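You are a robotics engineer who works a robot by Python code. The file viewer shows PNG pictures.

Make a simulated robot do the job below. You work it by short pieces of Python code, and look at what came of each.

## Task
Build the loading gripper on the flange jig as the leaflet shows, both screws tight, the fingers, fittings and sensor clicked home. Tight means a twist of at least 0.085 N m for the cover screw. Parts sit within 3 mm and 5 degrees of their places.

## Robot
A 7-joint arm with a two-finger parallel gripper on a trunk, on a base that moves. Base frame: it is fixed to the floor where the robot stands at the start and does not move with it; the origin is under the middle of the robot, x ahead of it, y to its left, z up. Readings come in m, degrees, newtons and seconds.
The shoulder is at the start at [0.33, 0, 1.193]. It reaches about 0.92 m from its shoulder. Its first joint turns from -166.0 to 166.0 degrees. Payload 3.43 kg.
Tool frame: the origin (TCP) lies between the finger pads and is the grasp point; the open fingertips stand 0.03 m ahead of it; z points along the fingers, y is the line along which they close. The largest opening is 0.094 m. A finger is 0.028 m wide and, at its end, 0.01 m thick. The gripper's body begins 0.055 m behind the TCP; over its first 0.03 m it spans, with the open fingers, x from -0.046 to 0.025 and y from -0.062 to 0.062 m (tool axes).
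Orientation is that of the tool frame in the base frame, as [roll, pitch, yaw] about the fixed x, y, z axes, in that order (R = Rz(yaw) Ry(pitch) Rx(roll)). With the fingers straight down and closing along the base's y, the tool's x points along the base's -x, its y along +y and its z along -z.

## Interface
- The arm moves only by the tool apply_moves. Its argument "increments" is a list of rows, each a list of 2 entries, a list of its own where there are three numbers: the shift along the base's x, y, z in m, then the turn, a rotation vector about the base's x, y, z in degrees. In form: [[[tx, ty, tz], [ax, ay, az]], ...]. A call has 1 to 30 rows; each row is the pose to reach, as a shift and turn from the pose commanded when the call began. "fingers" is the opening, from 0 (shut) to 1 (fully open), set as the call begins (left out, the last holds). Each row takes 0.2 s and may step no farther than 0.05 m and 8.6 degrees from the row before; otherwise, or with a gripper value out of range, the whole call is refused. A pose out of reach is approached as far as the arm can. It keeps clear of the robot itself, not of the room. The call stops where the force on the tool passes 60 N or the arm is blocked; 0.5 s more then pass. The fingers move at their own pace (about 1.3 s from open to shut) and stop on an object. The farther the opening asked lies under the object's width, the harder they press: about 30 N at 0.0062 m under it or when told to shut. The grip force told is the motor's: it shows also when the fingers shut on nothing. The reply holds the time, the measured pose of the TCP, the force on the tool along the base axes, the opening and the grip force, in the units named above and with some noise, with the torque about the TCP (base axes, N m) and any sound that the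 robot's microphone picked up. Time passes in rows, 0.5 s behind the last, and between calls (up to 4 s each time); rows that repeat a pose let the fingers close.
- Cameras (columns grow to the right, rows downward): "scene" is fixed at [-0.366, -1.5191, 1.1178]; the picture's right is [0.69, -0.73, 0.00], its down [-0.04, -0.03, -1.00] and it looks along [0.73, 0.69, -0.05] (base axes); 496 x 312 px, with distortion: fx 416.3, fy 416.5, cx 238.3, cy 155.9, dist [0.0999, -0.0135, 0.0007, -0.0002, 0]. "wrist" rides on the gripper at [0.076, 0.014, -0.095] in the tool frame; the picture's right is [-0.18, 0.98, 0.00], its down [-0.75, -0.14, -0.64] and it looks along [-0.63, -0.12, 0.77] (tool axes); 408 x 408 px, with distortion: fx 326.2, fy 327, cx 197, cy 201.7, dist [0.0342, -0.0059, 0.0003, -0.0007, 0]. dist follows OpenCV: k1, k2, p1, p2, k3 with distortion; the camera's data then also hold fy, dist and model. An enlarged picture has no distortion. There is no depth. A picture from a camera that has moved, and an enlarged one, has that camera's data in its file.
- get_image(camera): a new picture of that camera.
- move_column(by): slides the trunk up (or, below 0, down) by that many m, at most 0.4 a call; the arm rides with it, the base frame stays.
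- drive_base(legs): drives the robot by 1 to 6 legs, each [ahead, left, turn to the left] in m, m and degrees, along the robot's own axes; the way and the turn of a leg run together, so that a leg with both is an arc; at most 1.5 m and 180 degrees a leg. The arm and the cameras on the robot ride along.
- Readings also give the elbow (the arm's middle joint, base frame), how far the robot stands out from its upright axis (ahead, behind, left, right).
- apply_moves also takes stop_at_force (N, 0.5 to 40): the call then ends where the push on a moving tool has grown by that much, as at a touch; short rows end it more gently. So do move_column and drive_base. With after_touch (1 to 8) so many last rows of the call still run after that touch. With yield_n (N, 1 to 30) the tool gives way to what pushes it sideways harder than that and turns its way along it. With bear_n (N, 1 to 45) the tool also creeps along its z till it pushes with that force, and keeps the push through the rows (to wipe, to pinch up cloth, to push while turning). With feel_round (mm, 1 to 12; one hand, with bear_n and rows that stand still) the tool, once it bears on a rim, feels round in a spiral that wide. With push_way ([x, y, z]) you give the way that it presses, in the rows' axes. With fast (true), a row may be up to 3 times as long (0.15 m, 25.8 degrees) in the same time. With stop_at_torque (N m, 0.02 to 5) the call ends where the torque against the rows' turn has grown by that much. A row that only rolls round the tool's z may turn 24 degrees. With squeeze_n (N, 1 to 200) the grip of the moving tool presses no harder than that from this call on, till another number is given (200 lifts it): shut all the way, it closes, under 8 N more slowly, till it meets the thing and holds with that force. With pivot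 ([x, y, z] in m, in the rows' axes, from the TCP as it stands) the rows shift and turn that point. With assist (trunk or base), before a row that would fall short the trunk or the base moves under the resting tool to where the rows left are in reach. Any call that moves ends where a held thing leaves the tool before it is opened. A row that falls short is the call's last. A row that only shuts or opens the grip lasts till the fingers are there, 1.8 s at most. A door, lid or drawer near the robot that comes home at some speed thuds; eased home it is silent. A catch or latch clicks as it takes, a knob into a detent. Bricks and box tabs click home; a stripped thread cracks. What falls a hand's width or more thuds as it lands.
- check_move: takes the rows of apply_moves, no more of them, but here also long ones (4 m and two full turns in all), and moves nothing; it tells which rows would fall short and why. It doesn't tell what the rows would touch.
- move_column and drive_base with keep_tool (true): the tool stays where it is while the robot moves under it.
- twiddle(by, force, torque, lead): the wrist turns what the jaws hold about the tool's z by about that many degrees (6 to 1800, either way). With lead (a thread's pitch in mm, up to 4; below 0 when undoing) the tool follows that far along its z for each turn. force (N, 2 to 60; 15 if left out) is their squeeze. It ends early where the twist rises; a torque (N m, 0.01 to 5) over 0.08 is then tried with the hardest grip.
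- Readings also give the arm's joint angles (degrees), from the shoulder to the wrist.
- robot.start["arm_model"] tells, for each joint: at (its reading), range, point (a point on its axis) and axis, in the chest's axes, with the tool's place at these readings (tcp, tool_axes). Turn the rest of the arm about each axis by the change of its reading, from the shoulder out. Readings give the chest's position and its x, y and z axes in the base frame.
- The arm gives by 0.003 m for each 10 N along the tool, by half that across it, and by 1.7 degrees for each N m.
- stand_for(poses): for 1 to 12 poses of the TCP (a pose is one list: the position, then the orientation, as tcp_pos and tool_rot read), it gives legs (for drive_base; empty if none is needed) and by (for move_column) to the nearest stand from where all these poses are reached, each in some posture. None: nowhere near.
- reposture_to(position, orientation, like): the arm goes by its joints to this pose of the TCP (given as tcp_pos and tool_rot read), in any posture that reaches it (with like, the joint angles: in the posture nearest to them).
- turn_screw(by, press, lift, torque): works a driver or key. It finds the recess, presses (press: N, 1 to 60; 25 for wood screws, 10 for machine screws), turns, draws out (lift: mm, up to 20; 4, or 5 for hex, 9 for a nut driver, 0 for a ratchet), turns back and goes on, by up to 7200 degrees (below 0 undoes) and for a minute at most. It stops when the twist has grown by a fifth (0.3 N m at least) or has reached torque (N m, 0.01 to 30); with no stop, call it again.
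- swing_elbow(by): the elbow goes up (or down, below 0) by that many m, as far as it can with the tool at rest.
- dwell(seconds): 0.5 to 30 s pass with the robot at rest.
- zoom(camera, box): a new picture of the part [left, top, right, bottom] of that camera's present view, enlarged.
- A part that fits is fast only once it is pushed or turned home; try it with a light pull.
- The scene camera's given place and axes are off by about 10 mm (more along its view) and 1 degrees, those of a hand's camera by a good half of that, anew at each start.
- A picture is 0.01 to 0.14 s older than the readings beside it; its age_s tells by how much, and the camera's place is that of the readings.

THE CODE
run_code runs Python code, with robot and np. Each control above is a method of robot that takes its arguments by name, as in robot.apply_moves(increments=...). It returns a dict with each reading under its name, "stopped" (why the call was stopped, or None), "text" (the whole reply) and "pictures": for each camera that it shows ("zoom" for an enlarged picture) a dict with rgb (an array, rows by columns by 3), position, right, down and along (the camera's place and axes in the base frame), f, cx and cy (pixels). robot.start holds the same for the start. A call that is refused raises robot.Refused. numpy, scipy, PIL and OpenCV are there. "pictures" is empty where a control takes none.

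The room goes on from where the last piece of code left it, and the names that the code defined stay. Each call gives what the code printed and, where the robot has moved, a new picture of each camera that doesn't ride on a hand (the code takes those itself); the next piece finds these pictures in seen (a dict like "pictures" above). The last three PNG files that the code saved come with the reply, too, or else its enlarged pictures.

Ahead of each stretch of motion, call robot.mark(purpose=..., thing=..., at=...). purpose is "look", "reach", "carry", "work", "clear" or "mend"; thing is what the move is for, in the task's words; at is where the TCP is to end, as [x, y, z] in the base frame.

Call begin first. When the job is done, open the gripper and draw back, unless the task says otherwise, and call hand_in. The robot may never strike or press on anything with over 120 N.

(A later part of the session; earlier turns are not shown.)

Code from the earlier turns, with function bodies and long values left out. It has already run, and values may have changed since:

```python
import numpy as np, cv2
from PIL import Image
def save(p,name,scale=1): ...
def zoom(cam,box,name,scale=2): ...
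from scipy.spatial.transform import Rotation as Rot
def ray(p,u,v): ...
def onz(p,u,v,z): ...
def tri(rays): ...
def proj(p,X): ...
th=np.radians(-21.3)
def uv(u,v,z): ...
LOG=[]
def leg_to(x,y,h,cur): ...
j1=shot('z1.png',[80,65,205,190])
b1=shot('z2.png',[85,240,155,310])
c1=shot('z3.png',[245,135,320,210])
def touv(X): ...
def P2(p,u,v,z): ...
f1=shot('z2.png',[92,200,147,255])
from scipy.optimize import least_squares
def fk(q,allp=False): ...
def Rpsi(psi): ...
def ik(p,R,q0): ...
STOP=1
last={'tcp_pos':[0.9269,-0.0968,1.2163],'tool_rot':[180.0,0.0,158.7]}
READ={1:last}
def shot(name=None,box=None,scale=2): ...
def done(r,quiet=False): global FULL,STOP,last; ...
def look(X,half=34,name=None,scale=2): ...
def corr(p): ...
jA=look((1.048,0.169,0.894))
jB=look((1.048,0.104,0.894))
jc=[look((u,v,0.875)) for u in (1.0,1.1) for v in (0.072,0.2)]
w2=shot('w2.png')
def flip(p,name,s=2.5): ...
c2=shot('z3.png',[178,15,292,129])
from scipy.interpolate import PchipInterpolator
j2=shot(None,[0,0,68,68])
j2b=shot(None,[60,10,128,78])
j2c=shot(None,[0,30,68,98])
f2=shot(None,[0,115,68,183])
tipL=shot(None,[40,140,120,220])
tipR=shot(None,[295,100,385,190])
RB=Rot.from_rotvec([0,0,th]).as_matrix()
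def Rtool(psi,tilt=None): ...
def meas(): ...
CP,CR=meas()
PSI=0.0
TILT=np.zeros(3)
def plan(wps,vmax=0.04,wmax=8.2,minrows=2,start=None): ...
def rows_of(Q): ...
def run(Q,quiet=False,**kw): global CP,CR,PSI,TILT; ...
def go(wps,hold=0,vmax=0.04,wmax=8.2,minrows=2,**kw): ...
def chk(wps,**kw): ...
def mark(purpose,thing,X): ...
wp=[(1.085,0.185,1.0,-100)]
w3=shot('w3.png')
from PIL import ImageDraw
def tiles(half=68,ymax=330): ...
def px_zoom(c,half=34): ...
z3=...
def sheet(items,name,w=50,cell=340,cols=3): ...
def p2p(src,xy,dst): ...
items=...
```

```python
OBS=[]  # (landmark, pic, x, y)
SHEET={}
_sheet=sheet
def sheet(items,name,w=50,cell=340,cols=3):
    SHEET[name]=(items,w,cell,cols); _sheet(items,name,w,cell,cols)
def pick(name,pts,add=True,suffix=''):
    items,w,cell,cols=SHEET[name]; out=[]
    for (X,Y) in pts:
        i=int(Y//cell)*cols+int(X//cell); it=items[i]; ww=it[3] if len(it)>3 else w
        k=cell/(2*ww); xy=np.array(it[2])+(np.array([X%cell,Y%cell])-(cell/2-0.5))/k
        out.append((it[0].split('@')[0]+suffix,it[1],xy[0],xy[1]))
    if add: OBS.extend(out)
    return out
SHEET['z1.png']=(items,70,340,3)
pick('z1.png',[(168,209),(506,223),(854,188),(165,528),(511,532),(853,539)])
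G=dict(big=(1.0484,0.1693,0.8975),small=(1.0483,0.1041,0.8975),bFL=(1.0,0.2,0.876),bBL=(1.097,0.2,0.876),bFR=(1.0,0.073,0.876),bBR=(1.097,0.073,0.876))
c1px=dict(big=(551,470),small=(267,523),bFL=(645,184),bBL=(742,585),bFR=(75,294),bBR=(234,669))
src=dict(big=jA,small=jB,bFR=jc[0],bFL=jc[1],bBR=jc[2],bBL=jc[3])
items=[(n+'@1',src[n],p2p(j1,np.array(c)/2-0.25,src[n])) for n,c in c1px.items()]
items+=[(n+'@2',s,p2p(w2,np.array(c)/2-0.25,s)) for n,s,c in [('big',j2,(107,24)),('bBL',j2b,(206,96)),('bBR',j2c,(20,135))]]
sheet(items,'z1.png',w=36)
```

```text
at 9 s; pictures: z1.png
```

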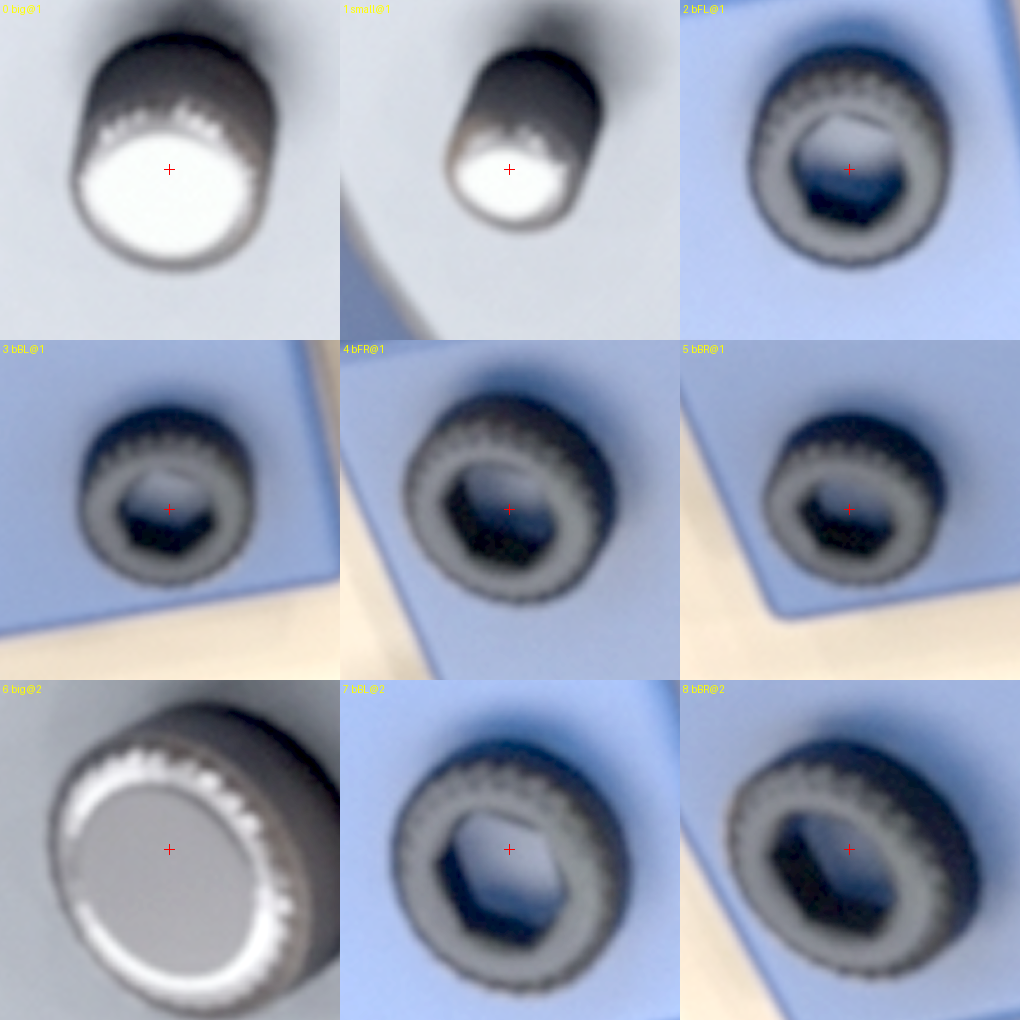

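```python
pick('z1.png',[(167,194),(509,184),(849,171),(166,512),(500,515),(846,517),(164,879),(501,880),(831,874)])
CAL=np.zeros(6); DP={}; LM={}
def camR(p):
    R=np.c_[p['right'],p['down'],p['along']].astype(float); u_,_,vt=np.linalg.svd(R); return u_@vt
def corr(p,cal=None,dp=None):
    if p.get('corrected'): return p
    cal=CAL if cal is None else cal
    dp=DP.get(p.get('stop'),np.zeros(6)) if dp is None else dp
    R=camR(p); q={k:v for k,v in p.items()}
    q['position']=np.array(p['position'])+R@cal[:3]+dp[:3]
    R2=Rot.from_rotvec(dp[3:]).as_matrix()@R@Rot.from_rotvec(cal[3:]).as_matrix()
    q['right'],q['down'],q['along']=R2.T; q['corrected']=True
    return q
EXTRA=[]
def ba(sp=0.00015,sr=0.015,spx=0.7,verbose=True):
    global CAL,DP,LM
    names=sorted({o[0] for o in OBS}); names=[n for n in names if len({o[1]['stop'] for o in OBS if o[0]==n})>1]
    obs=[o for o in OBS if o[0] in names]; stops=sorted({o[1]['stop'] for o in obs})
    X0=np.array([tri([ray(corr(o[1]),o[2],o[3]) for o in obs if o[0]==n])[0] for n in names])
    li=np.array([names.index(o[0]) for o in obs]); si=np.array([stops.index(o[1]['stop']) for o in obs])
    R0=np.array([camR(o[1]) for o in obs]); P0=np.array([o[1]['position'] for o in obs],float)
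    m=np.array([(lambda d:d[:2]/d[2])(camR(o[1]).T@ray(o[1],o[2],o[3])[1]) for o in obs]); ff=np.array([o[1]['f'] for o in obs])
    def un(x): return x[:6]*1e-3,x[6:6+6*len(stops)].reshape(-1,6)*1e-3,x[6+6*len(stops):].reshape(-1,3)*1e-3+X0
    def rp(x):
        cal,dp,X=un(x)
        R=Rot.from_rotvec(dp[:,3:]).as_matrix()[si]@R0@Rot.from_rotvec(cal[3:]).as_matrix()
        Pc=P0+R0@cal[:3]+dp[si,:3]
        d=np.einsum('nij,ni->nj',R,X[li]-Pc)
        return (d[:,:2]/d[:,2:]-m)*ff[:,None]
    def f(x):
        cal,dp,X=un(x)
        ex=[np.atleast_1d(e(cal,dict(zip(names,X)))) for e in EXTRA]
        return np.concatenate([rp(x).ravel()/spx,cal[:3]/0.005,cal[3:]/0.01,(dp[:,:3]/sp).ravel(),(dp[:,3:]/np.radians(sr)).ravel()]+ex)
    s=least_squares(f,np.r_[CAL*1e3,np.zeros(6*len(stops)+3*len(names))],loss='soft_l1',f_scale=2.5)
    CAL,dp,X=un(s.x); DP=dict(zip(stops,dp)); LM={n:touv(x) for n,x in zip(names,X)}
    sd=np.sqrt(np.diag(np.linalg.inv(s.jac.T@s.jac)))
    e=rp(s.x)
    print('cal mm',np.round(CAL[:3]*1e3,2),'deg',np.round(np.degrees(CAL[3:]),3),'sd',np.round(sd[:3],2),np.round(np.degrees(sd[3:6]*1e-3),3),'rms px',np.round(np.sqrt((e**2).mean()),2),'cost',round(2*s.cost,1),'dof',2*len(obs)-3*len(names)-6)
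    if verbose:
        for st,d in DP.items(): print('  stop',st,np.round(d[:3]*1e3,2),np.round(np.degrees(d[3:]),3))
        for i,n in enumerate(names):
            if verbose is True or any(n.startswith(v) for v in verbose): print('  ',n,LM[n],np.round(sd[6+6*len(stops)+3*i:][:3],2),'res',np.round(np.abs(e[li==i]).max(),1))
ba()
```

```text
cal mm [ 89.12 -98.74 -19.74] deg [-11.938  -6.358  -8.554] sd [ 1.09 10.91 12.72] [0.236 0.182 0.239] rms px 37.63 cost 3600.8 dof 6
  stop 1 [-0.31 -0.01 -0.12] [-0.001  0.03  -0.013]
  stop 2 [ 0.29  0.02 -0.12] [ 0.011 -0.026  0.015]
  stop 3 [ 0.01 -0.01  0.28] [-0.     0.012 -0.001]
   bBL [1.0838 0.2374 0.9046] [ 0.86  0.74 16.65] res 4.9
   bBR [1.0883 0.1209 0.9298] [ 0.99  0.61 16.63] res 131.3
   bFL [1.0968 0.1694 0.7155] [ 0.91  0.58 16.72] res 2.2
   bFR [ 1.1118 -0.043   0.743 ] [ 2.04  1.32 16.75] res 64.7
   big [1.0671 0.1568 0.8335] [ 1.16  0.52 16.67] res 118.7
   small [1.0936 0.1019 0.8725] [ 1.24  0.57 16.65] res 0.2
at 9 s; pictures: none, as the robot has not moved
```

```python
sw=dict(bFL='bBL',bBL='bFL',bFR='bBR',bBR='bFR')
OBS=[((sw.get(o[0],o[0]) if o[1]['stop']==3 else o[0]),)+tuple(o[1:]) for o in OBS]
CAL=np.zeros(6); DP={}
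ba()
```

```text
cal mm [3.61 1.16 0.98] deg [ 0.348 -0.503 -0.912] sd [0.68 3.31 3.91] [0.162 0.107 0.092] rms px 0.13 cost 5.2 dof 6
  stop 1 [0.01 0.01 0.  ] [-0.    -0.001  0.001]
  stop 2 [-0.01 -0.    0.  ] [-0.     0.001 -0.002]
  stop 3 [-0. -0. -0.] [ 0.    -0.     0.001]
   bBL [1.0827 0.2046 0.8786] [0.51 0.39 5.1 ] res 0.1
   bBR [1.0849 0.0793 0.8796] [0.63 0.52 5.1 ] res 0.3
   bFL [0.9849 0.2029 0.8794] [0.46 0.26 5.06] res 0.1
   bFR [0.9873 0.0774 0.8797] [0.56 0.36 5.09] res 0.0
   big [1.0344 0.1729 0.9031] [0.49 0.33 5.06] res 0.3
   small [1.0355 0.1094 0.904 ] [0.54 0.39 5.07] res 0.0
at 9 s; pictures: none, as the robot has not moved
```

```python
# nominal mount from readings
for st in (1,2,3):
    p=[q for q in LOG if q['stop']==st][0]; rd=READ[st]
    Rt=Rot.from_euler('xyz',rd['tool_rot'],degrees=True).as_matrix()
    print(Rt.T@(np.array(p['position'])-rd['tcp_pos']),np.round((Rt.T@camR(p)).T,4).tolist())
MR=(lambda R:(lambda u_,s,vt:u_@vt)(*np.linalg.svd(R)))(np.c_[[-0.1834,0.983,0.0],[-0.7537,-0.1406,-0.6420],[-0.6311,-0.1177,0.7667]])
MP=np.array([0.0758,0.0141,-0.0945])
def toolpose(p):
    Rt=camR(p)@MR.T; return np.array(p['position'])-Rt@MP,Rt
def tool2px(p,Xs):
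    t,Rt=toolpose(p); return proj(corr(p,dp=np.zeros(6)),t+np.array(Xs)@Rt.T)
g=0.0939/2
print(tool2px(tipL,[(0.014,-g,0.03),(-0.014,-g,0.03)]),tool2px(tipR,[(0.014,g,0.03),(-0.014,g,0.03)]))
def px2tool(p,xy,axis,val):
    t,Rt=toolpose(p); o,d=ray(corr(p,dp=np.zeros(6)),*xy); o=Rt.T@(o-t); d=Rt.T@d
    return o+d*(val-o[axis])/d[axis]
for p,xy,s in [(tipL,(181,52),-1),(tipL,(304,310),-1),(tipR,(65,50),1),(tipR,(57,312),1)]:
    print(px2tool(p,xy,2,0.03)*1000, px2tool(p,xy,1,s*g)*1000)
```

```text
[ 0.0758  0.0138 -0.094 ] [[-0.1844, 0.9829, -0.0011], [-0.7537, -0.1421, -0.6416], [-0.6308, -0.1175, 0.767]]
[ 0.0778  0.0143 -0.0927] [[-0.1822, 0.9833, -0.0004], [-0.7543, -0.1401, -0.6414], [-0.6307, -0.1166, 0.7672]]
[ 0.076   0.0124 -0.0952] [[-0.1847, 0.9828, -0.0017], [-0.753, -0.1426, -0.6424], [-0.6316, -0.1174, 0.7663]]
[[199.903    7.9896]
 [318.2442 266.2499]] [[ 36.2199  27.0981]
 [ 29.2107 294.6212]]
[ 10.2385 -50.288   30.    ] [ 13.3664 -46.95    23.8584]
[-18.8992 -50.2501  30.    ] [-14.3832 -46.95    23.9248]
[11.4323 49.4766 30.    ] [16.3286 46.95   20.2019]
[-16.5456  49.7032  30.    ] [-8.8649 46.95   19.398 ]
at 9 s; pictures: none, as the robot has not moved
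```

```python
EXTRA=[lambda cal,X:((MR@cal[:3])[2]-0.0055)/0.001]
ba(verbose=True)
def Pc(p,u,v,z): return touv(onz(corr(p),u/2-0.25,v/2-0.25,z))
zt=0.8605
print('body bottom',Pc(b1,249,116,zt),Pc(b1,701,238,zt))
top=np.array([Pc(b1,*q,zt+0.042) for q in [(192,302),(519,385),(381,703),(77,632)]]); print(top,top.mean(0))
d=top[2]+top[3]-top[0]-top[1]; print(np.degrees(np.arctan2(d[1],d[0])))
wp=[(top.mean(0)[0]-0.002,top.mean(0)[1]+0.002,0.985,-180+np.degrees(np.arctan2(d[1],d[0])))]
chk(wp)
```

```text
cal mm [ 3.6  -2.23  5.05] deg [ 0.35  -0.503 -0.91 ] sd [0.68 0.97 0.98] [0.163 0.107 0.092] rms px 0.13 cost 6.3 dof 6
  stop 1 [0.01 0.01 0.  ] [-0.    -0.001  0.001]
  stop 2 [-0.01 -0.    0.  ] [-0.     0.001 -0.002]
  stop 3 [-0. -0. -0.] [ 0.    -0.     0.001]
   bBL [1.0827 0.2046 0.8733] [0.51 0.39 1.34] res 0.1
   bBR [1.0849 0.0793 0.8743] [0.63 0.52 1.34] res 0.3
   bFL [0.9849 0.2029 0.8741] [0.46 0.26 1.15] res 0.1
   bFR [0.9873 0.0774 0.8744] [0.56 0.36 1.26] res 0.0
   big [1.0344 0.1729 0.8979] [0.49 0.33 1.16] res 0.3
   small [1.0355 0.1094 0.8987] [0.54 0.39 1.19] res 0.0
body bottom [ 1.2787 -0.0111  0.8605] [1.3223 0.0574 0.8605]
[[ 1.2774 -0.0103  0.9025]
 [ 1.3067  0.0363  0.9025]
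 [ 1.3912 -0.0171  0.9025]
 [ 1.3616 -0.0641  0.9025]] [ 1.3342 -0.0138  0.9025]
-32.421235659353655
16 rows: every row is in reach
at 9 s; pictures: scene
```

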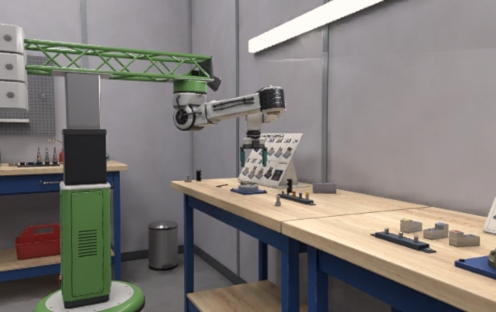

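```python
mark('reach','gripper body',(wp[0][0],wp[0][1],0.917))
go(wp)
w4=shot('w4.png'); T4=tiles()
b4=look((1.338,-0.006,0.895),half=115,name='z1.png')
```

```text
[stop 4] t=12.2 uvz=[ 1.3313 -0.0119  0.9845] rot=[179.9, 0.0, -53.4] psi=-212.1 F=[-0.3, -0.4, 0.1] T=[0.0, -0.03, -0.04] gap=0.0939 grip=0.1
   q=[52.4, 96.7, -101.6, 68.3, -79.3, 82.0, 46.6] elbow=[ 1.0199 -0.1185  1.2299] stopped=None
   >> joints allow a turn about the tool's z of: [140.0, -220.0]
   meas-cmd mm [-0.9 -0.1 -0.5] deg [-0.08  0.05  0.32] rows 16
at 12 s; pictures: scene, w4.png, z1.png
```

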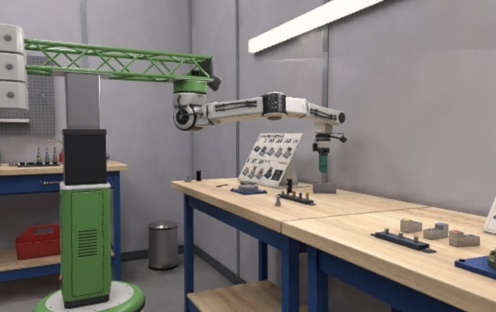

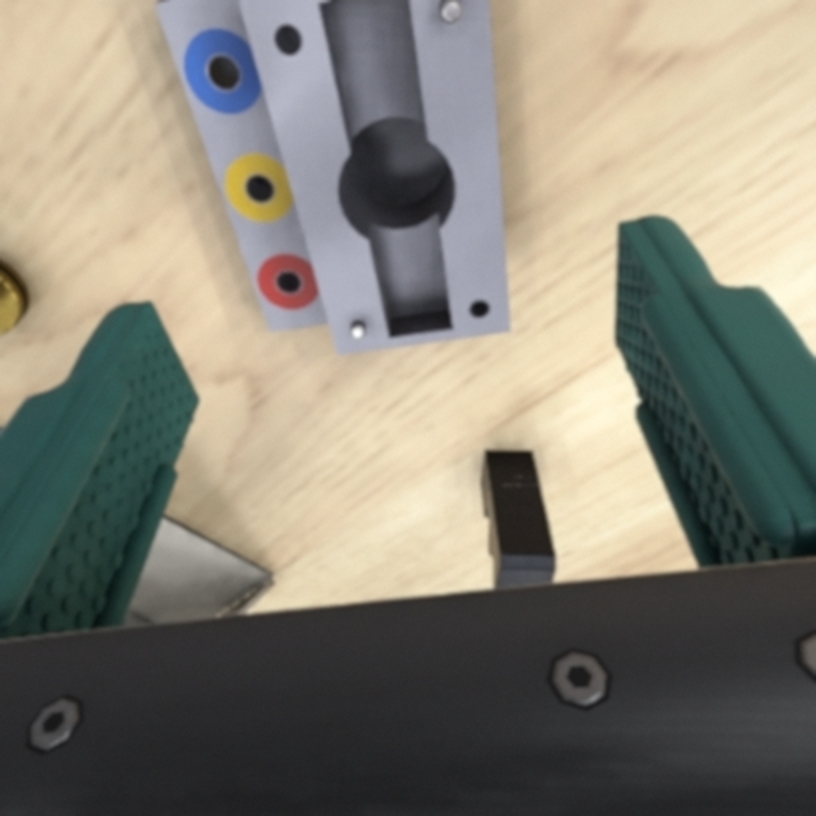

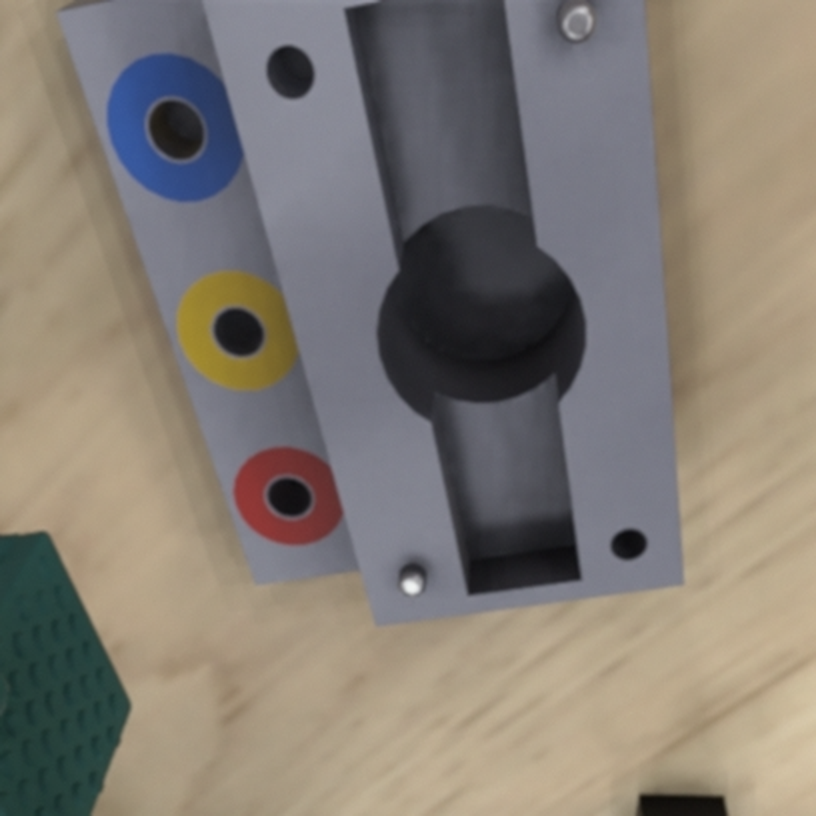

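```python
c4=dict(portB=(176,129),portY=(238,331),portR=(289,497),holeFL=(290,72),holeBR=(629,544),cFR=(377,625),cBR=(683,584),sFR=(469,594),sBR=(580,579),pinFR=(412,583),pinBL=(577,22),lFR=(255,583))
c1_=dict(portB=(498,577),portY=(543,479),portR=(591,376),holeFL=(344,663),holeBR=(231,352),cFR=(519,385),cBR=(192,302),sFR=(410,376),sBR=(291,345),pinFR=(450,424),pinBL=(132,629),lFR=(686,331))
items=[]
for n,c in c4.items():
    z=px_zoom(p2p(b4,np.array(c)/2-0.25,w4)); items.append(('b_'+n+'@4',z,p2p(b4,np.array(c)/2-0.25,z)))
sheet(items,'z1.png',w=64,cell=256,cols=4)
sheet([('b_'+n+'@1',b1,np.array(c)/2-0.25) for n,c in c1_.items()],'z2.png',w=20,cell=256,cols=4)
f4=shot('z3.png',[222,218,298,294])
```

```text
at 12 s; pictures: z1.png, z2.png, z3.png
```

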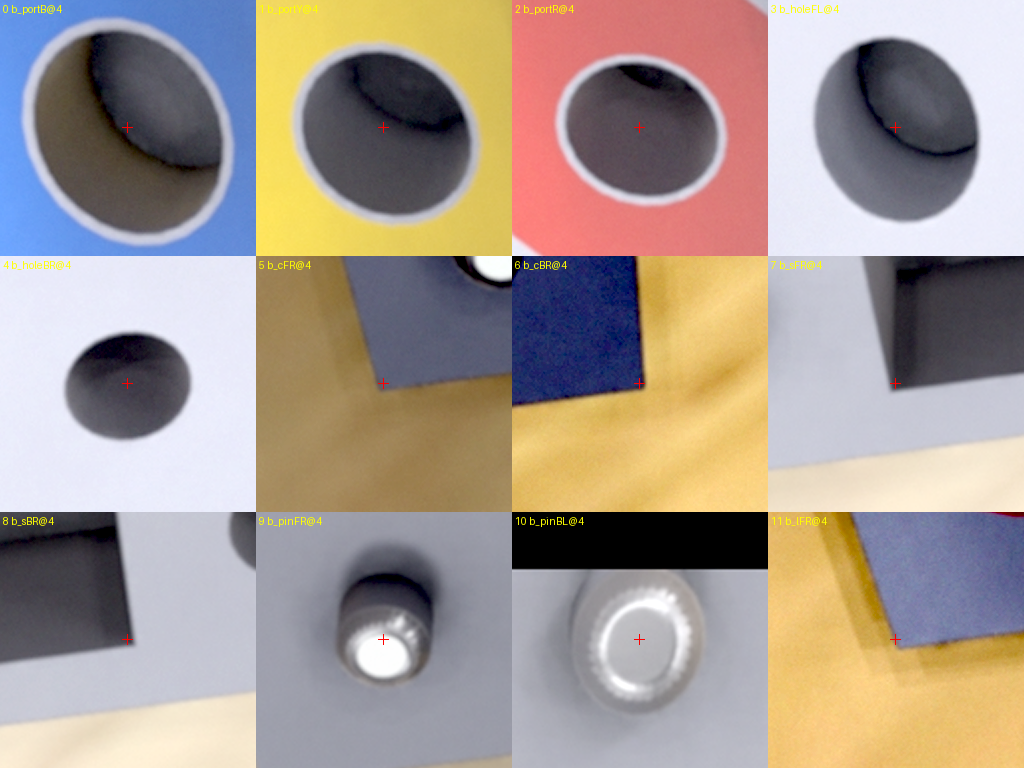

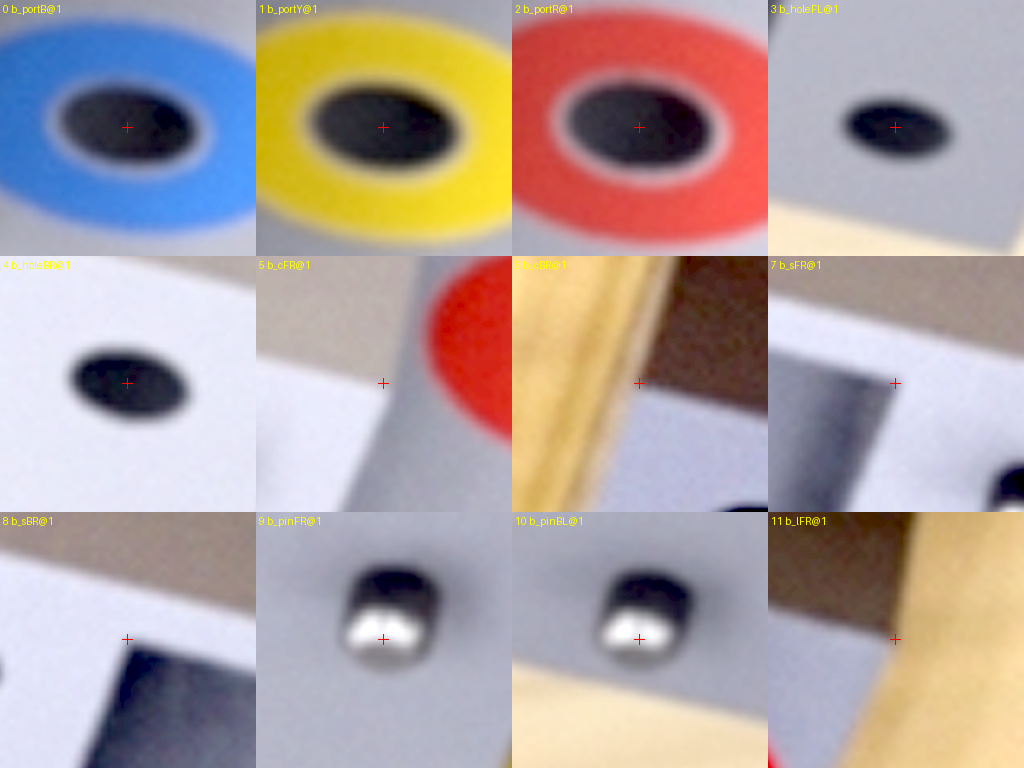

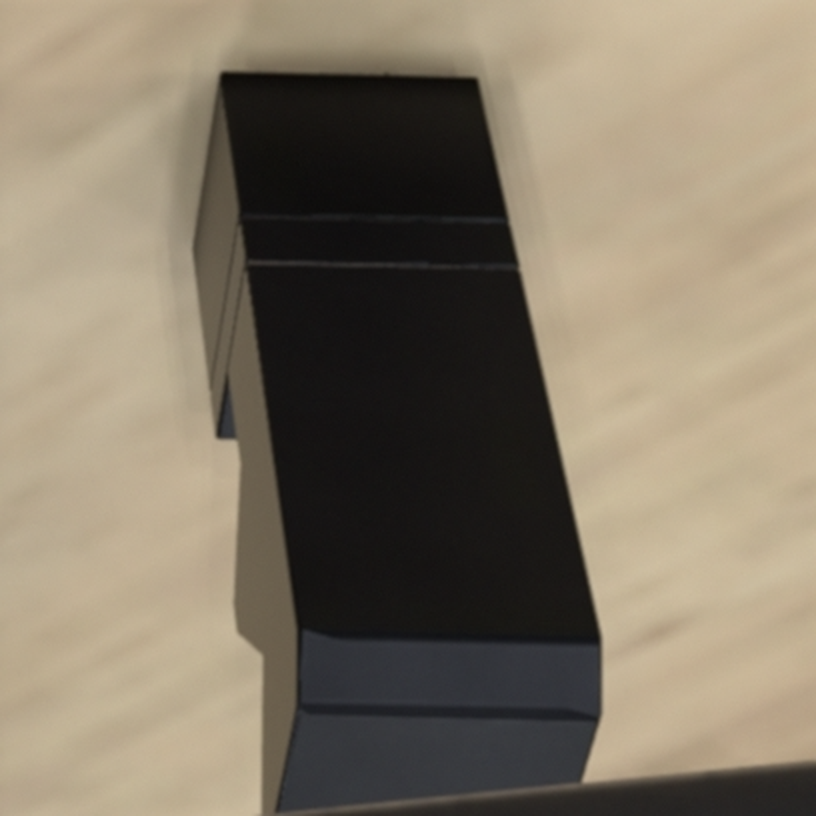

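```python
pick('z1.png',[(128.5,132),(386.5,133),(641,129.5),(897,129.5),(128,385.5),(381,391),(645,389),(890,392),(134,645),(383,657),(640,642),(900,649)])
pick('z2.png',[(129,126),(384,127),(640,125),(898,128),(130,384),(389,388),(639,384),(898,381),(131,642),(383,652),(637,650),(893,639)])
def add2(n,p,x,y): OBS.append((n,p,x/2-0.25,y/2-0.25))
add2('fB_f+',f4,193,248);add2('fB_f+',f1,531,207);OBS.append(('fB_f+',f2,247,149))
add2('fB_b-',f4,477,77);add2('fB_b-',f1,298,243)
add2('fB_f-',f1,371,134);OBS.append(('fB_f-',f2,162,106))
for n,a_,b_ in [('cv_hFR',(297,319),(165,336)),('cv_hBR',(310,529),(203,544))]: add2(n,c1,*a_); add2(n,c2,*b_)
ba()
def ang(a,b): d=LM[b]-LM[a]; return np.round(np.degrees(np.arctan2(d[1],d[0])),2),np.round(np.linalg.norm(d)*1000,2)
for a_,b_ in [('b_portR','b_portB'),('b_cBR','b_cFR'),('b_holeBR','b_pinBL'),('b_pinFR','b_holeFL'),('b_holeBR','b_holeFL'),('b_pinFR','b_pinBL'),('b_sBR','b_sFR'),('small','big'),('bFR','bFL'),('bBR','bBL'),('bFR','bBR'),('bFL','bBL')]: print(a_,b_,ang(a_,b_))
```

```text
cal mm [ 3.37 -1.14  5.99] deg [ 0.48  -0.688 -0.551] sd [0.48 0.7  0.8 ] [0.068 0.067 0.061] rms px 0.34 cost 44.5 dof 25
  stop 1 [-0.03  0.39 -0.02] [ 0.022 -0.002 -0.004]
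  stop 2 [-0.09 -0.31  0.1 ] [-0.026  0.006 -0.006]
  stop 3 [ 0.07 -0.14 -0.01] [-0.003 -0.002  0.006]
  stop 4 [ 0.06  0.11 -0.07] [0.001 0.    0.004]
   bBL [1.0822 0.2038 0.8732] [0.21 0.25 1.15] res 0.3
   bBR [1.0836 0.0785 0.874 ] [0.16 0.38 1.13] res 0.6
   bFL [0.9846 0.2028 0.874 ] [0.25 0.23 1.07] res 0.5
   bFR [0.9861 0.0774 0.874 ] [0.22 0.31 1.08] res 0.2
   b_cBR [ 1.2764 -0.0136  0.9003] [0.27 0.32 1.09] res 1.3
   b_cFR [1.3068 0.0334 0.9002] [0.28 0.37 1.1 ] res 0.1
   b_holeBR [ 1.2897 -0.0115  0.9004] [0.27 0.33 1.1 ] res 0.9
   b_holeFL [ 1.3776 -0.0232  0.8999] [0.35 0.37 1.18] res 0.3
   b_lFR [1.321  0.0553 0.8802] [0.27 0.38 1.12] res 0.8
   b_pinBL [ 1.3568 -0.0553  0.9039] [0.33 0.33 1.18] res 1.4
   b_pinFR [1.3103 0.0205 0.9044] [0.28 0.37 1.1 ] res 0.3
   b_portB [1.3835 0.0005 0.88  ] [0.35 0.39 1.18] res 0.3
   b_portR [1.3297 0.0354 0.8803] [0.28 0.38 1.13] res 0.5
   b_portY [1.3566 0.0179 0.8802] [0.31 0.39 1.15] res 0.4
   b_sBR [ 1.2895 -0.0009  0.9005] [0.27 0.34 1.1 ] res 1.0
   b_sFR [1.3006 0.0164 0.9004] [0.27 0.35 1.1 ] res 0.3
   big [1.0338 0.1725 0.8978] [0.19 0.25 1.08] res 0.3
   cv_hBR [1.1554 0.3212 0.8768] [0.61 0.35 1.48] res 0.4
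   cv_hFR [1.1176 0.3207 0.8772] [0.51 0.31 1.41] res 0.4
   fB_b- [1.1926 0.0292 0.859 ] [0.22 0.26 1.08] res 0.1
   fB_f+ [1.192  0.0597 0.8589] [0.19 0.25 1.08] res 0.7
   fB_f- [1.1769 0.0444 0.8593] [0.28 0.61 1.25] res 0.3
   small [1.0345 0.109  0.8985] [0.18 0.3  1.07] res 0.2
b_portR b_portB (np.float64(-32.99), np.float64(64.15))
b_cBR b_cFR (np.float64(57.1), np.float64(55.99))
b_holeBR b_pinBL (np.float64(-33.08), np.float64(80.17))
b_pinFR b_holeFL (np.float64(-32.99), np.float64(80.38))
b_holeBR b_holeFL (np.float64(-7.55), np.float64(88.68))
b_pinFR b_pinBL (np.float64(-58.45), np.float64(88.9))
b_sBR b_sFR (np.float64(57.33), np.float64(20.52))
small big (np.float64(90.62), np.float64(63.43))
bFR bFL (np.float64(90.72), np.float64(125.42))
bBR bBL (np.float64(90.64), np.float64(125.32))
bFR bBR (np.float64(0.67), np.float64(97.49))
bFL bBL (np.float64(0.61), np.float64(97.66))
at 12 s; pictures: none, as the robot has not moved
```

```python
def tcp_from_joints(rd):
    p,R=fk(np.array(rd['joint angles'])); A=np.array(rd['chest axes']).T
    return np.array(rd['chest position'])+A@p
for st in (2,3,4):
    ps={tuple(np.r_[q['position'],q['along']]) for q in LOG if q['stop']==st}
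    p=[q for q in LOG if q['stop']==st][0]; t,Rt=toolpose(p)
    print(st,len(ps),'cam',touv(t),'read',touv(np.array(READ[st]['tcp_pos'])),'fk',touv(tcp_from_joints(READ[st])),Rot.from_matrix(Rt).as_euler('xyz',degrees=True),READ[st]['tool_rot'])
print(CP,PSI)
print(last['text'])
```

```text
2 1 cam [1.0662 0.3291 1.215 ] read [1.0683 0.3287 1.2169] fk [1.0671 0.3292 1.2174] [179.9692  -0.0393 158.7666] [180.0, 0.0, 158.7]
3 1 cam [1.0831 0.1848 1.0002] read [1.0847 0.1844 0.9995] fk [1.0845 0.1843 1.0005] [179.9115   0.0495  58.4242] [-180.0, 0.0, 58.5]
4 1 cam [ 1.331  -0.0131  0.9848] read [ 1.3313 -0.0119  0.9845] fk [ 1.3308 -0.0122  0.9851] [179.8933   0.2437 -53.4867] [179.9, 0.0, -53.4]
[ 1.3322 -0.0118  0.985 ] -212.42123565935364
time_s: 12.2
tcp_pos: [1.236, -0.4947, 0.9845]
tool_rot: [179.9, 0.0, -53.4]
force: [-0.3, -0.4, 0.1]
ft_torque: [0.0, -0.03, -0.04]
finger_gap: 0.0939
grip_force: 0.1
joint angles: [52.4, 96.7, -101.6, 68.3, -79.3, 82.0, 46.6]
elbow: [0.9072, -0.4809, 1.2299]
joints allow a turn about the tool's z of: [140.0, -220.0]
trunk travel left (down, up): [-0.388, 0.222]
robot x, y, heading: [0.4585, -0.0204, -21.6]
stands out: [0.977, 0.45, 0.341, 0.345]
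chest position: [0.7697, -0.1398, 1.1941]
chest axes: [[0.9317, -0.3632, -0.0003], [0.3632, 0.9317, 0.0001], [0.0002, -0.0001, 1.0]]
at 12 s; pictures: none, as the robot has not moved
```

```python
ref=shot(None,[100,60,168,128])
def shift(a,b):
    A=cv2.cvtColor(a['rgb'],cv2.COLOR_RGB2GRAY).astype(np.float32);B=cv2.cvtColor(b['rgb'],cv2.COLOR_RGB2GRAY).astype(np.float32)
    w=np.eye(2,3,dtype=np.float32); _,w=cv2.findTransformECC(A,B,w,cv2.MOTION_TRANSLATION,(3,100,1e-6),None,5); return w[:,2]
for i in range(2):
    done(robot.dwell(seconds=0.5),quiet=True)
    p=shot(None,[100,60,168,128]); t,Rt=toolpose(p)
    print('cam',touv(t),Rot.from_matrix(Rt).as_euler('xyz',degrees=True),'read',touv(np.array(last['tcp_pos'])),last['tool_rot'],last['joint angles'],'img shift px',shift(ref,p),p['age_s'],last['time_s'],last['chest position'])
```

```text
cam [ 1.3314 -0.0131  0.9853] [179.8891   0.2832 -53.5511] read [ 1.3316 -0.0113  0.9848] [179.8, 0.0, -53.5] [52.3, 96.8, -101.6, 68.1, -79.3, 82.0, 46.6] img shift px [2.7059 0.6453] 0.02 12.7 [0.7697, -0.1398, 1.1941]
cam [ 1.3313 -0.0132  0.9853] [179.8934   0.2816 -53.5427] read [ 1.3315 -0.0113  0.9848] [179.8, 0.0, -53.5] [52.3, 96.8, -101.6, 68.2, -79.3, 82.0, 46.6] img shift px [2.3249 0.1873] 0.029 13.2 [0.7697, -0.1398, 1.1941]
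at 13 s; pictures: scene, 121_zoom.png, 123_zoom.png, 125_zoom.png
```

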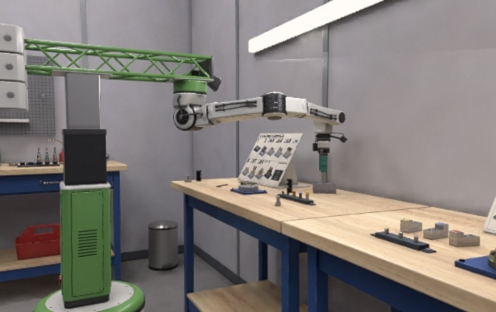

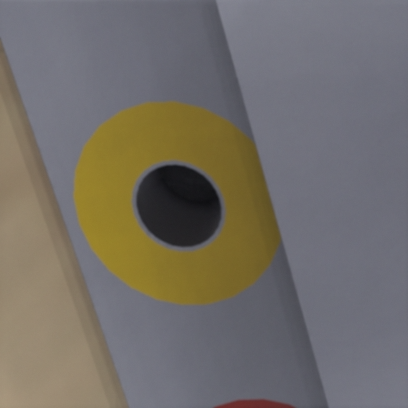

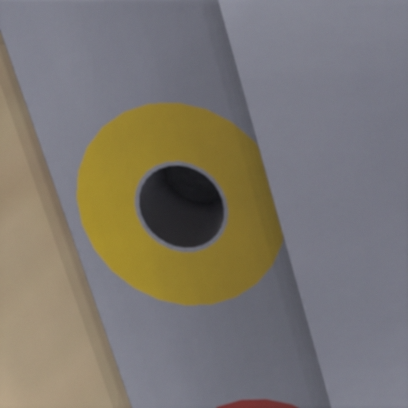

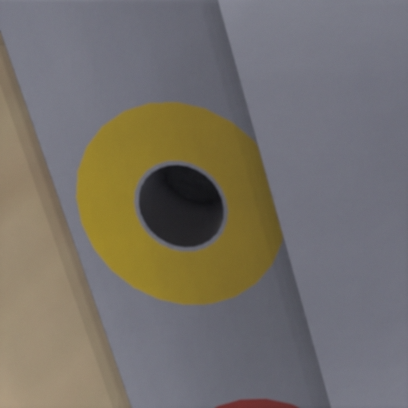

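```python
pp=LOG[-3:]
X=uv(*LM['b_portY'])
for p in pp: print(p['stop'],p['position'],proj(corr(p,dp=np.zeros(6)),X)-proj(corr(pp[0],dp=np.zeros(6)),X))
def from_read(p):
    rd=READ[p['stop']]; Rt=Rot.from_euler('xyz',rd['tool_rot'],degrees=True).as_matrix()
    q=dict(p); q['position']=np.array(rd['tcp_pos'])+Rt@MP; q['right'],q['down'],q['along']=(Rt@MR).T; return q
for p in pp: print('read',proj(corr(from_read(p),dp=np.zeros(6)),X)-proj(corr(from_read(pp[0]),dp=np.zeros(6)),X))
O0=OBS
print('camera poses'); ba(sp=0.0003,sr=0.03,verbose=['big','small','b_portY'])
OBS=[(o[0],from_read(o[1]),o[2],o[3]) for o in O0]
print('reading poses'); ba(sp=0.0003,sr=0.03,verbose=['big','small','b_portY'])
OBS=O0
```

```text
4 [ 1.2695 -0.5652  1.079 ] [[0. 0.]]
5 [ 1.2698 -0.5655  1.0795] [[3.1854 0.9493]]
6 [ 1.2697 -0.5655  1.0795] [[2.282  0.4869]]
read [[0. 0.]]
read [[ 5.0915 -2.1179]]
read [[ 4.1469 -2.5471]]
camera poses
cal mm [ 3.4  -1.38  5.78] deg [ 0.385 -0.69  -0.48 ] sd [0.59 0.76 0.84] [0.083 0.084 0.089] rms px 0.24 cost 26.7 dof 25
  stop 1 [-0.09  0.47  0.03] [ 0.027 -0.004 -0.019]
  stop 2 [-0.13 -0.46  0.17] [-0.043  0.008 -0.013]
  stop 3 [ 0.16 -0.21 -0.08] [ 0.001 -0.008  0.011]
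  stop 4 [ 0.05  0.2  -0.11] [-0.     0.006  0.021]
   b_portY [1.3565 0.0176 0.881 ] [0.46 0.53 1.21] res 0.1
   big [1.0341 0.1725 0.8981] [0.28 0.33 1.13] res 0.4
   small [1.0347 0.1091 0.8988] [0.26 0.38 1.13] res 0.1
reading poses
cal mm [ 3.24 -1.93  5.3 ] deg [ 0.401 -0.613 -0.329] sd [0.58 0.75 0.83] [0.081 0.082 0.083] rms px 0.17 cost 11.5 dof 25
  stop 1 [0.15 0.07 0.08] [ 0.001 -0.021 -0.007]
  stop 2 [-0.16 -0.01 -0.04] [-0.002  0.016 -0.004]
  stop 3 [-0.05 -0.05 -0.01] [ 0.004  0.002 -0.   ]
  stop 4 [ 0.05 -0.01 -0.03] [-0.004 -0.001  0.012]
   b_portY [1.3577 0.0175 0.8809] [0.44 0.51 1.2 ] res 0.1
   big [1.0353 0.1725 0.8963] [0.27 0.31 1.13] res 0.5
   small [1.0359 0.1087 0.8969] [0.26 0.37 1.13] res 0.2
at 13 s; pictures: none, as the robot has not moved
```

```python
_fr=from_read
def from_read(p):
    if p.get('fromread'): return p
    q=_fr(p); q['fromread']=True; return q
OBS=[(o[0],from_read(o[1]),o[2],o[3]) for o in OBS]
for nm in ['w1','j1','b1','p1','f1','r1','c1','k1','w2','c2','f2','w3','j3','w4','b4','f4','tipL','tipR']: globals()[nm]=from_read(globals()[nm])
LOG=[from_read(p) for p in LOG]
def shot(name=None,box=None,scale=2):
    r=robot.get_image(camera='wrist') if box is None else robot.zoom(camera='wrist',box=[float(x) for x in box])
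    p=r['pictures']['wrist' if box is None else 'zoom']
    p['stop']=STOP; p['id']=len(LOG); p['raw']=(p['position'],camR(p)); p=from_read(p); LOG.append(p)
    if name: save(p,name,scale)
    return p
def look(X,half=34,name=None,scale=2):
    full=dict(w4); full['stop']=STOP; full['fromread']=False; full=from_read(full)
    c=proj(corr(full),uv(*X))[0]; c=np.clip(c,half,408-half)
    return shot(name,[c[0]-half,c[1]-half,c[0]+half,c[1]+half],scale)
ba(sp=0.0002,sr=0.03)
for a_,b_ in [('b_portR','b_portB'),('b_cBR','b_cFR'),('b_holeBR','b_holeFL'),('b_pinFR','b_pinBL'),('b_sBR','b_sFR'),('small','big'),('bFR','bFL'),('bBR','bBL'),('bFR','bBR'),('bFL','bBL')]: print(a_,b_,ang(a_,b_))
H=cv2.getPerspectiveTransform(np.float32([(531,533),(892,480),(926,749),(577,805)]),np.float32([(-63,49),(63,49),(63,-49),(-63,-49)]))
print(cv2.perspectiveTransform(np.float32([[(580,587),(862,545),(880,700),(603,742),(611,607),(839,574),(851,678),(629,714),(660,772),(749,758),(838,743),(625,629),(693,619),(698,683),(633,691),(768,604),(835,596),(840,658),(776,668)]]),H)[0].round(1))
for p,xy,s in [(tipL,(181,52),-1),(tipL,(304,310),-1),(tipR,(65,50),1),(tipR,(57,312),1)]:
    print(px2tool(p,xy,2,0.03)*1000)
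```

```text
cal mm [ 3.29 -1.91  5.31] deg [ 0.402 -0.619 -0.324] sd [0.52 0.73 0.81] [0.075 0.074 0.072] rms px 0.18 cost 12.1 dof 25
  stop 1 [0.09 0.05 0.05] [ 0.001 -0.027 -0.004]
  stop 2 [-0.09 -0.01 -0.02] [-0.003  0.021 -0.007]
  stop 3 [-0.03 -0.03 -0.02] [ 0.004  0.002 -0.   ]
  stop 4 [ 0.03 -0.   -0.02] [-0.004 -0.001  0.011]
   bBL [1.0841 0.204  0.8719] [0.25 0.27 1.19] res 0.4
   bBR [1.0853 0.0779 0.8724] [0.19 0.43 1.16] res 0.3
   bFL [0.986  0.203  0.8722] [0.29 0.27 1.1 ] res 0.1
   bFR [0.9873 0.0769 0.8722] [0.25 0.36 1.11] res 0.1
   b_cBR [ 1.2776 -0.0137  0.9007] [0.32 0.37 1.11] res 0.3
   b_cFR [1.3081 0.0331 0.9006] [0.32 0.41 1.12] res 0.0
   b_holeBR [ 1.2909 -0.0117  0.9008] [0.32 0.38 1.12] res 0.1
   b_holeFL [ 1.3785 -0.0234  0.9009] [0.4  0.44 1.2 ] res 0.1
   b_lFR [1.3222 0.0548 0.8806] [0.32 0.41 1.13] res 0.0
   b_pinBL [ 1.3578 -0.0553  0.9047] [0.39 0.4  1.19] res 0.3
   b_pinFR [1.3115 0.0202 0.9049] [0.33 0.41 1.12] res 0.1
   b_portB [1.3844 0.0001 0.8809] [0.4  0.45 1.2 ] res 0.1
   b_portR [1.3309 0.035  0.8808] [0.33 0.42 1.14] res 0.0
   b_portY [1.3576 0.0175 0.8809] [0.36 0.44 1.17] res 0.1
   b_sBR [ 1.2908 -0.0011  0.901 ] [0.32 0.38 1.12] res 0.3
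   b_sFR [1.3019 0.0161 0.9009] [0.32 0.4  1.12] res 0.6
   big [1.0353 0.1725 0.8962] [0.22 0.27 1.11] res 0.5
   cv_hBR [1.1585 0.322  0.8752] [0.66 0.37 1.53] res 0.1
   cv_hFR [1.1204 0.3216 0.8754] [0.56 0.33 1.46] res 0.0
   fB_b- [1.1939 0.029  0.8589] [0.27 0.31 1.11] res 0.2
   fB_f+ [1.1934 0.0595 0.8588] [0.23 0.3  1.11] res 0.5
   fB_f- [1.1785 0.044  0.8587] [0.32 0.65 1.28] res 0.2
   small [1.0359 0.1087 0.8969] [0.21 0.33 1.1 ] res 0.2
b_portR b_portB (np.float64(-33.09), np.float64(63.91))
b_cBR b_cFR (np.float64(56.89), np.float64(55.79))
b_holeBR b_holeFL (np.float64(-7.65), np.float64(88.4))
b_pinFR b_pinBL (np.float64(-58.5), np.float64(88.48))
b_sBR b_sFR (np.float64(57.12), np.float64(20.44))
small big (np.float64(90.54), np.float64(63.79))
bFR bFL (np.float64(90.62), np.float64(126.11))
bBR bBL (np.float64(90.53), np.float64(126.12))
bFR bBR (np.float64(0.58), np.float64(97.99))
bFL bBL (np.float64(0.59), np.float64(98.19))
[[-49.5  28. ]
 [ 49.6  27.9]
 [ 48.8 -28.4]
 [-50.4 -27.8]
 [-40.1  19.4]
 [ 40.2  18.9]
 [ 39.5 -18.8]
 [-39.9 -19.3]
 [-32.3 -41.9]
 [ -0.4 -41.9]
 [ 31.8 -41.6]
 [-36.6  11. ]
 [-12.7  10.9]
 [-14.3 -12. ]
 [-37.2 -11.3]
 [ 14.   12.1]
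 [ 37.8  11.4]
 [ 36.6 -11. ]
 [ 13.6 -11. ]]
[ 13.3299 -47.5864  30.    ]
[-14.494  -47.8064  30.    ]
[13.3523 47.8098 30.    ]
[-13.4749  47.7811  30.    ]
at 13 s; pictures: none, as the robot has not moved
```

```python
BODY0=(LM['b_holeBR']+LM['b_holeFL'])/2; print(BODY0)
tgt=(BODY0[0],BODY0[1],0.914,-213.07)
mark('reach','gripper body',tgt)
go([(tgt[0],tgt[1],0.945,tgt[3]),tgt],vmax=0.02,fingers=0.78)
w5=shot('w5.png')
```

```text
[ 1.3347 -0.0176  0.9008]
[stop 7] t=14.7 uvz=[ 1.3338 -0.0176  0.9131] rot=[179.9, 0.1, -54.1] psi=-212.8 F=[-0.7, 0.2, 0.1] T=[0.02, 0.01, -0.02] gap=0.0729 grip=0.0
   q=[51.3, 90.9, -105.1, 65.4, -82.8, 76.8, 46.1] elbow=[ 1.0268 -0.1178  1.1895] stopped=None
   >> joints allow a turn about the tool's z of: [130.0, -210.0]
   meas-cmd mm [-0.9 -0.  -0.9] deg [-0.03  0.14  0.27] rows 6
at 15 s; pictures: scene, w5.png
```

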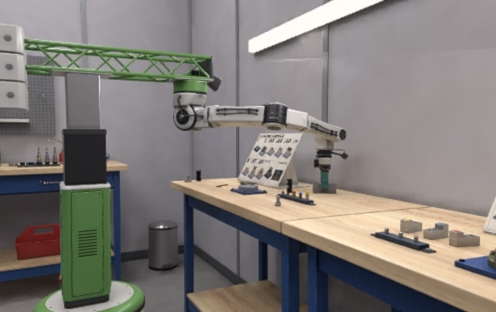

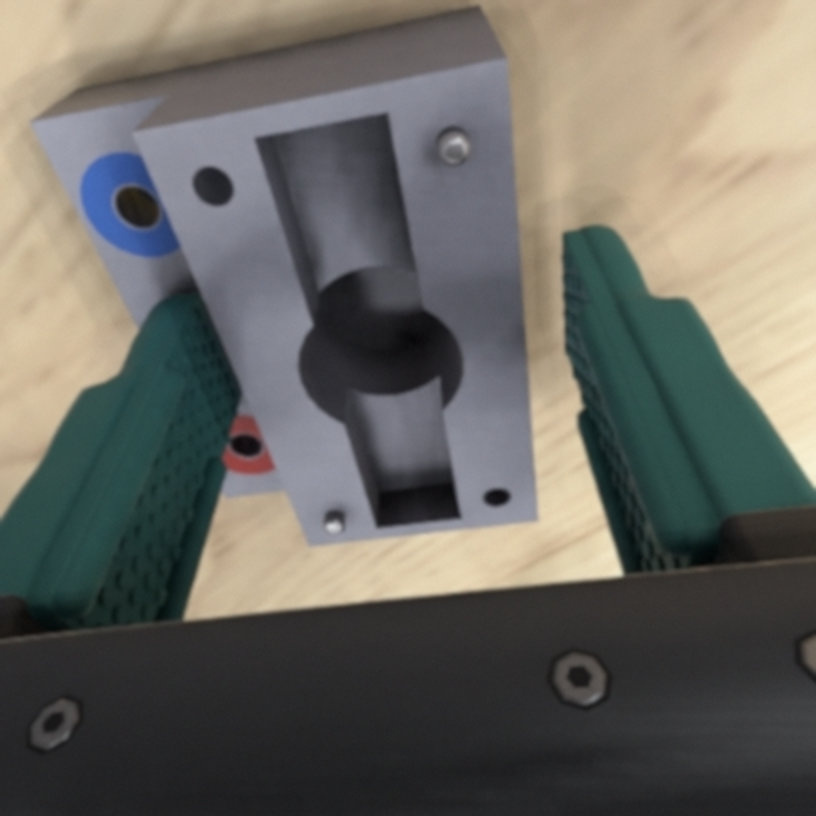

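```python
from scipy.ndimage import map_coordinates, gaussian_filter
def circ(p,C,r,sign=0,search=0.0012,arc=None,chan=None,iters=3,fixr=False,n=72):
    "fit a level circle at height C[2] (bench coords) to edges; sign +1: brighter outside"
    q=corr(p); im=p['rgb'].astype(float); g=im.mean(2) if chan is None else im@np.array(chan,float)
    g=gaussian_filter(g,0.8); C=np.array(C,float)
    a=np.linspace(0,2*np.pi,n,endpoint=False) if arc is None else np.radians(np.linspace(arc[0],arc[1],n))
    D=np.c_[np.cos(a),np.sin(a),0*a]
    for it in range(iters):
        s=np.linspace(-search,search,61)
        X=C+D[:,None,:]*(r+s)[None,:,None]
        px=proj(q,X.reshape(-1,3)@RB.T).reshape(n,-1,2)
        ok=(px.min((1,2))>1)&(px.max((1,2))<406)
        v=map_coordinates(g,[px[...,1],px[...,0]],order=3,mode='nearest'); dv=np.gradient(v,axis=1)
        dv=np.abs(dv) if sign==0 else sign*dv
        k=np.clip(dv[:,1:-1].argmax(1)+1,1,59); i=np.arange(n)
        y0,y1,y2=dv[i,k-1],dv[i,k],dv[i,k+1]; e=s[k]+np.clip(0.5*(y0-y2)/(y0-2*y1+y2-1e-9),-1,1)*(s[1]-s[0])
        A=np.c_[D[:,:2],np.ones(n)] if not fixr else D[:,:2]
        w=ok*np.clip(y1/np.median(y1[ok]),0,1)
        ww=w.copy()
        for _ in range(12):
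            x=np.linalg.lstsq(A*ww[:,None],e*ww,rcond=None)[0]; res=e-A@x
            sc=max(np.median(np.abs(res[ok]))*2,1.5e-5); ww=w/np.sqrt(1+(res/sc)**2)**2
        C[:2]+=x[:2]
        if not fixr: r+=x[2]
        search=max(search*0.55,0.0003)
    return C,r,np.median(np.abs(res[ok]))
def obs_circ(name,X,r,sign=1,half=34,add=True,p=None,**kw):
    p=look(X,half) if p is None else p
    C,rr,e=circ(p,X,r,sign,**kw); xy=proj(corr(p),uv(*C))[0]
    print(f'  {name}: {C} d={np.round((C-X)[:2]*1000,2)} r={rr*1000:.2f} e={e*1000:.3f}')
    if add: OBS.append((name,p,xy[0],xy[1]))
    a=np.linspace(0,2*np.pi,60); ring=proj(corr(p),(C+rr*np.c_[np.cos(a),np.sin(a),0*a])@RB.T)
    return (name,p,xy,max(20,np.abs(ring-xy).max()*1.6),[ring]),C
its=[obs_circ(n,LM[n],r)[0] for n,r in [('b_holeFL',0.0033),('b_holeBR',0.0033),('b_portB',0.0042),('b_portR',0.0042)]]
sheet(its,'z1.png',cell=256,cols=4)
ba(sp=0.0002,sr=0.03,verbose=['big','small','b_hole','b_port'])
bore5=look((BODY0[0],BODY0[1],0.89),half=60,name='z2.png')
print(circ(bore5,BODY0,0.016,1,search=0.002))
for nm,c in dict(sFL=(256,138),sBL=(389,113),cFL=(134,131),cBL=(508,58)).items(): print(nm,Pc(w5,*c,BODY0[2]))
```

```text
b_holeFL: [ 1.3779 -0.0227  0.9009] d=[-0.58  0.77] r=3.23 e=0.010
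  b_holeBR: [ 1.2901 -0.011   0.9008] d=[-0.76  0.68] r=3.20 e=0.014
  b_portB: [1.3837 0.0009 0.8809] d=[-0.7   0.84] r=4.23 e=0.011
  b_portR: [1.33   0.0358 0.8808] d=[-0.87  0.82] r=4.21 e=0.013
cal mm [ 3.32 -2.15  5.1 ] deg [ 0.336 -0.628 -0.299] sd [0.5  0.71 0.81] [0.065 0.071 0.066] rms px 0.22 cost 22.5 dof 33
  stop 1 [0.11 0.07 0.01] [ 0.011 -0.022 -0.   ]
  stop 2 [-0.11 -0.01 -0.01] [-0.004  0.023 -0.01 ]
  stop 3 [-0.05 -0.04 -0.01] [ 0.004  0.003 -0.002]
  stop 4 [-0.08  0.28  0.03] [0.019 0.008 0.029]
  stop 7 [ 0.12 -0.31 -0.01] [-0.013 -0.008 -0.015]
   b_holeBR [ 1.2909 -0.0116  0.9013] [0.3  0.37 1.05] res 0.2
   b_holeFL [ 1.3784 -0.0234  0.9015] [0.37 0.43 1.09] res 0.4
   b_portB [1.3842 0.0001 0.8817] [0.36 0.44 1.1 ] res 0.5
   b_portR [1.3307 0.035  0.8814] [0.3  0.41 1.07] res 0.4
   b_portY [1.3575 0.0175 0.8815] [0.33 0.43 1.09] res 0.2
   big [1.0354 0.1726 0.8964] [0.21 0.26 1.1 ] res 0.6
   small [1.0359 0.1088 0.8971] [0.2  0.32 1.08] res 0.2
(array([ 1.3344, -0.0172,  0.9008]), np.float64(0.015959740318859852), np.float64(5.4886976333802124e-05))
sFL [ 1.3784 -0.0339  0.9008]
sBL [ 1.3673 -0.0509  0.9008]
cFL [ 1.3914 -0.0214  0.9008]
cBL [ 1.361  -0.0679  0.9008]
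at 15 s; pictures: z1.png, z2.png
```

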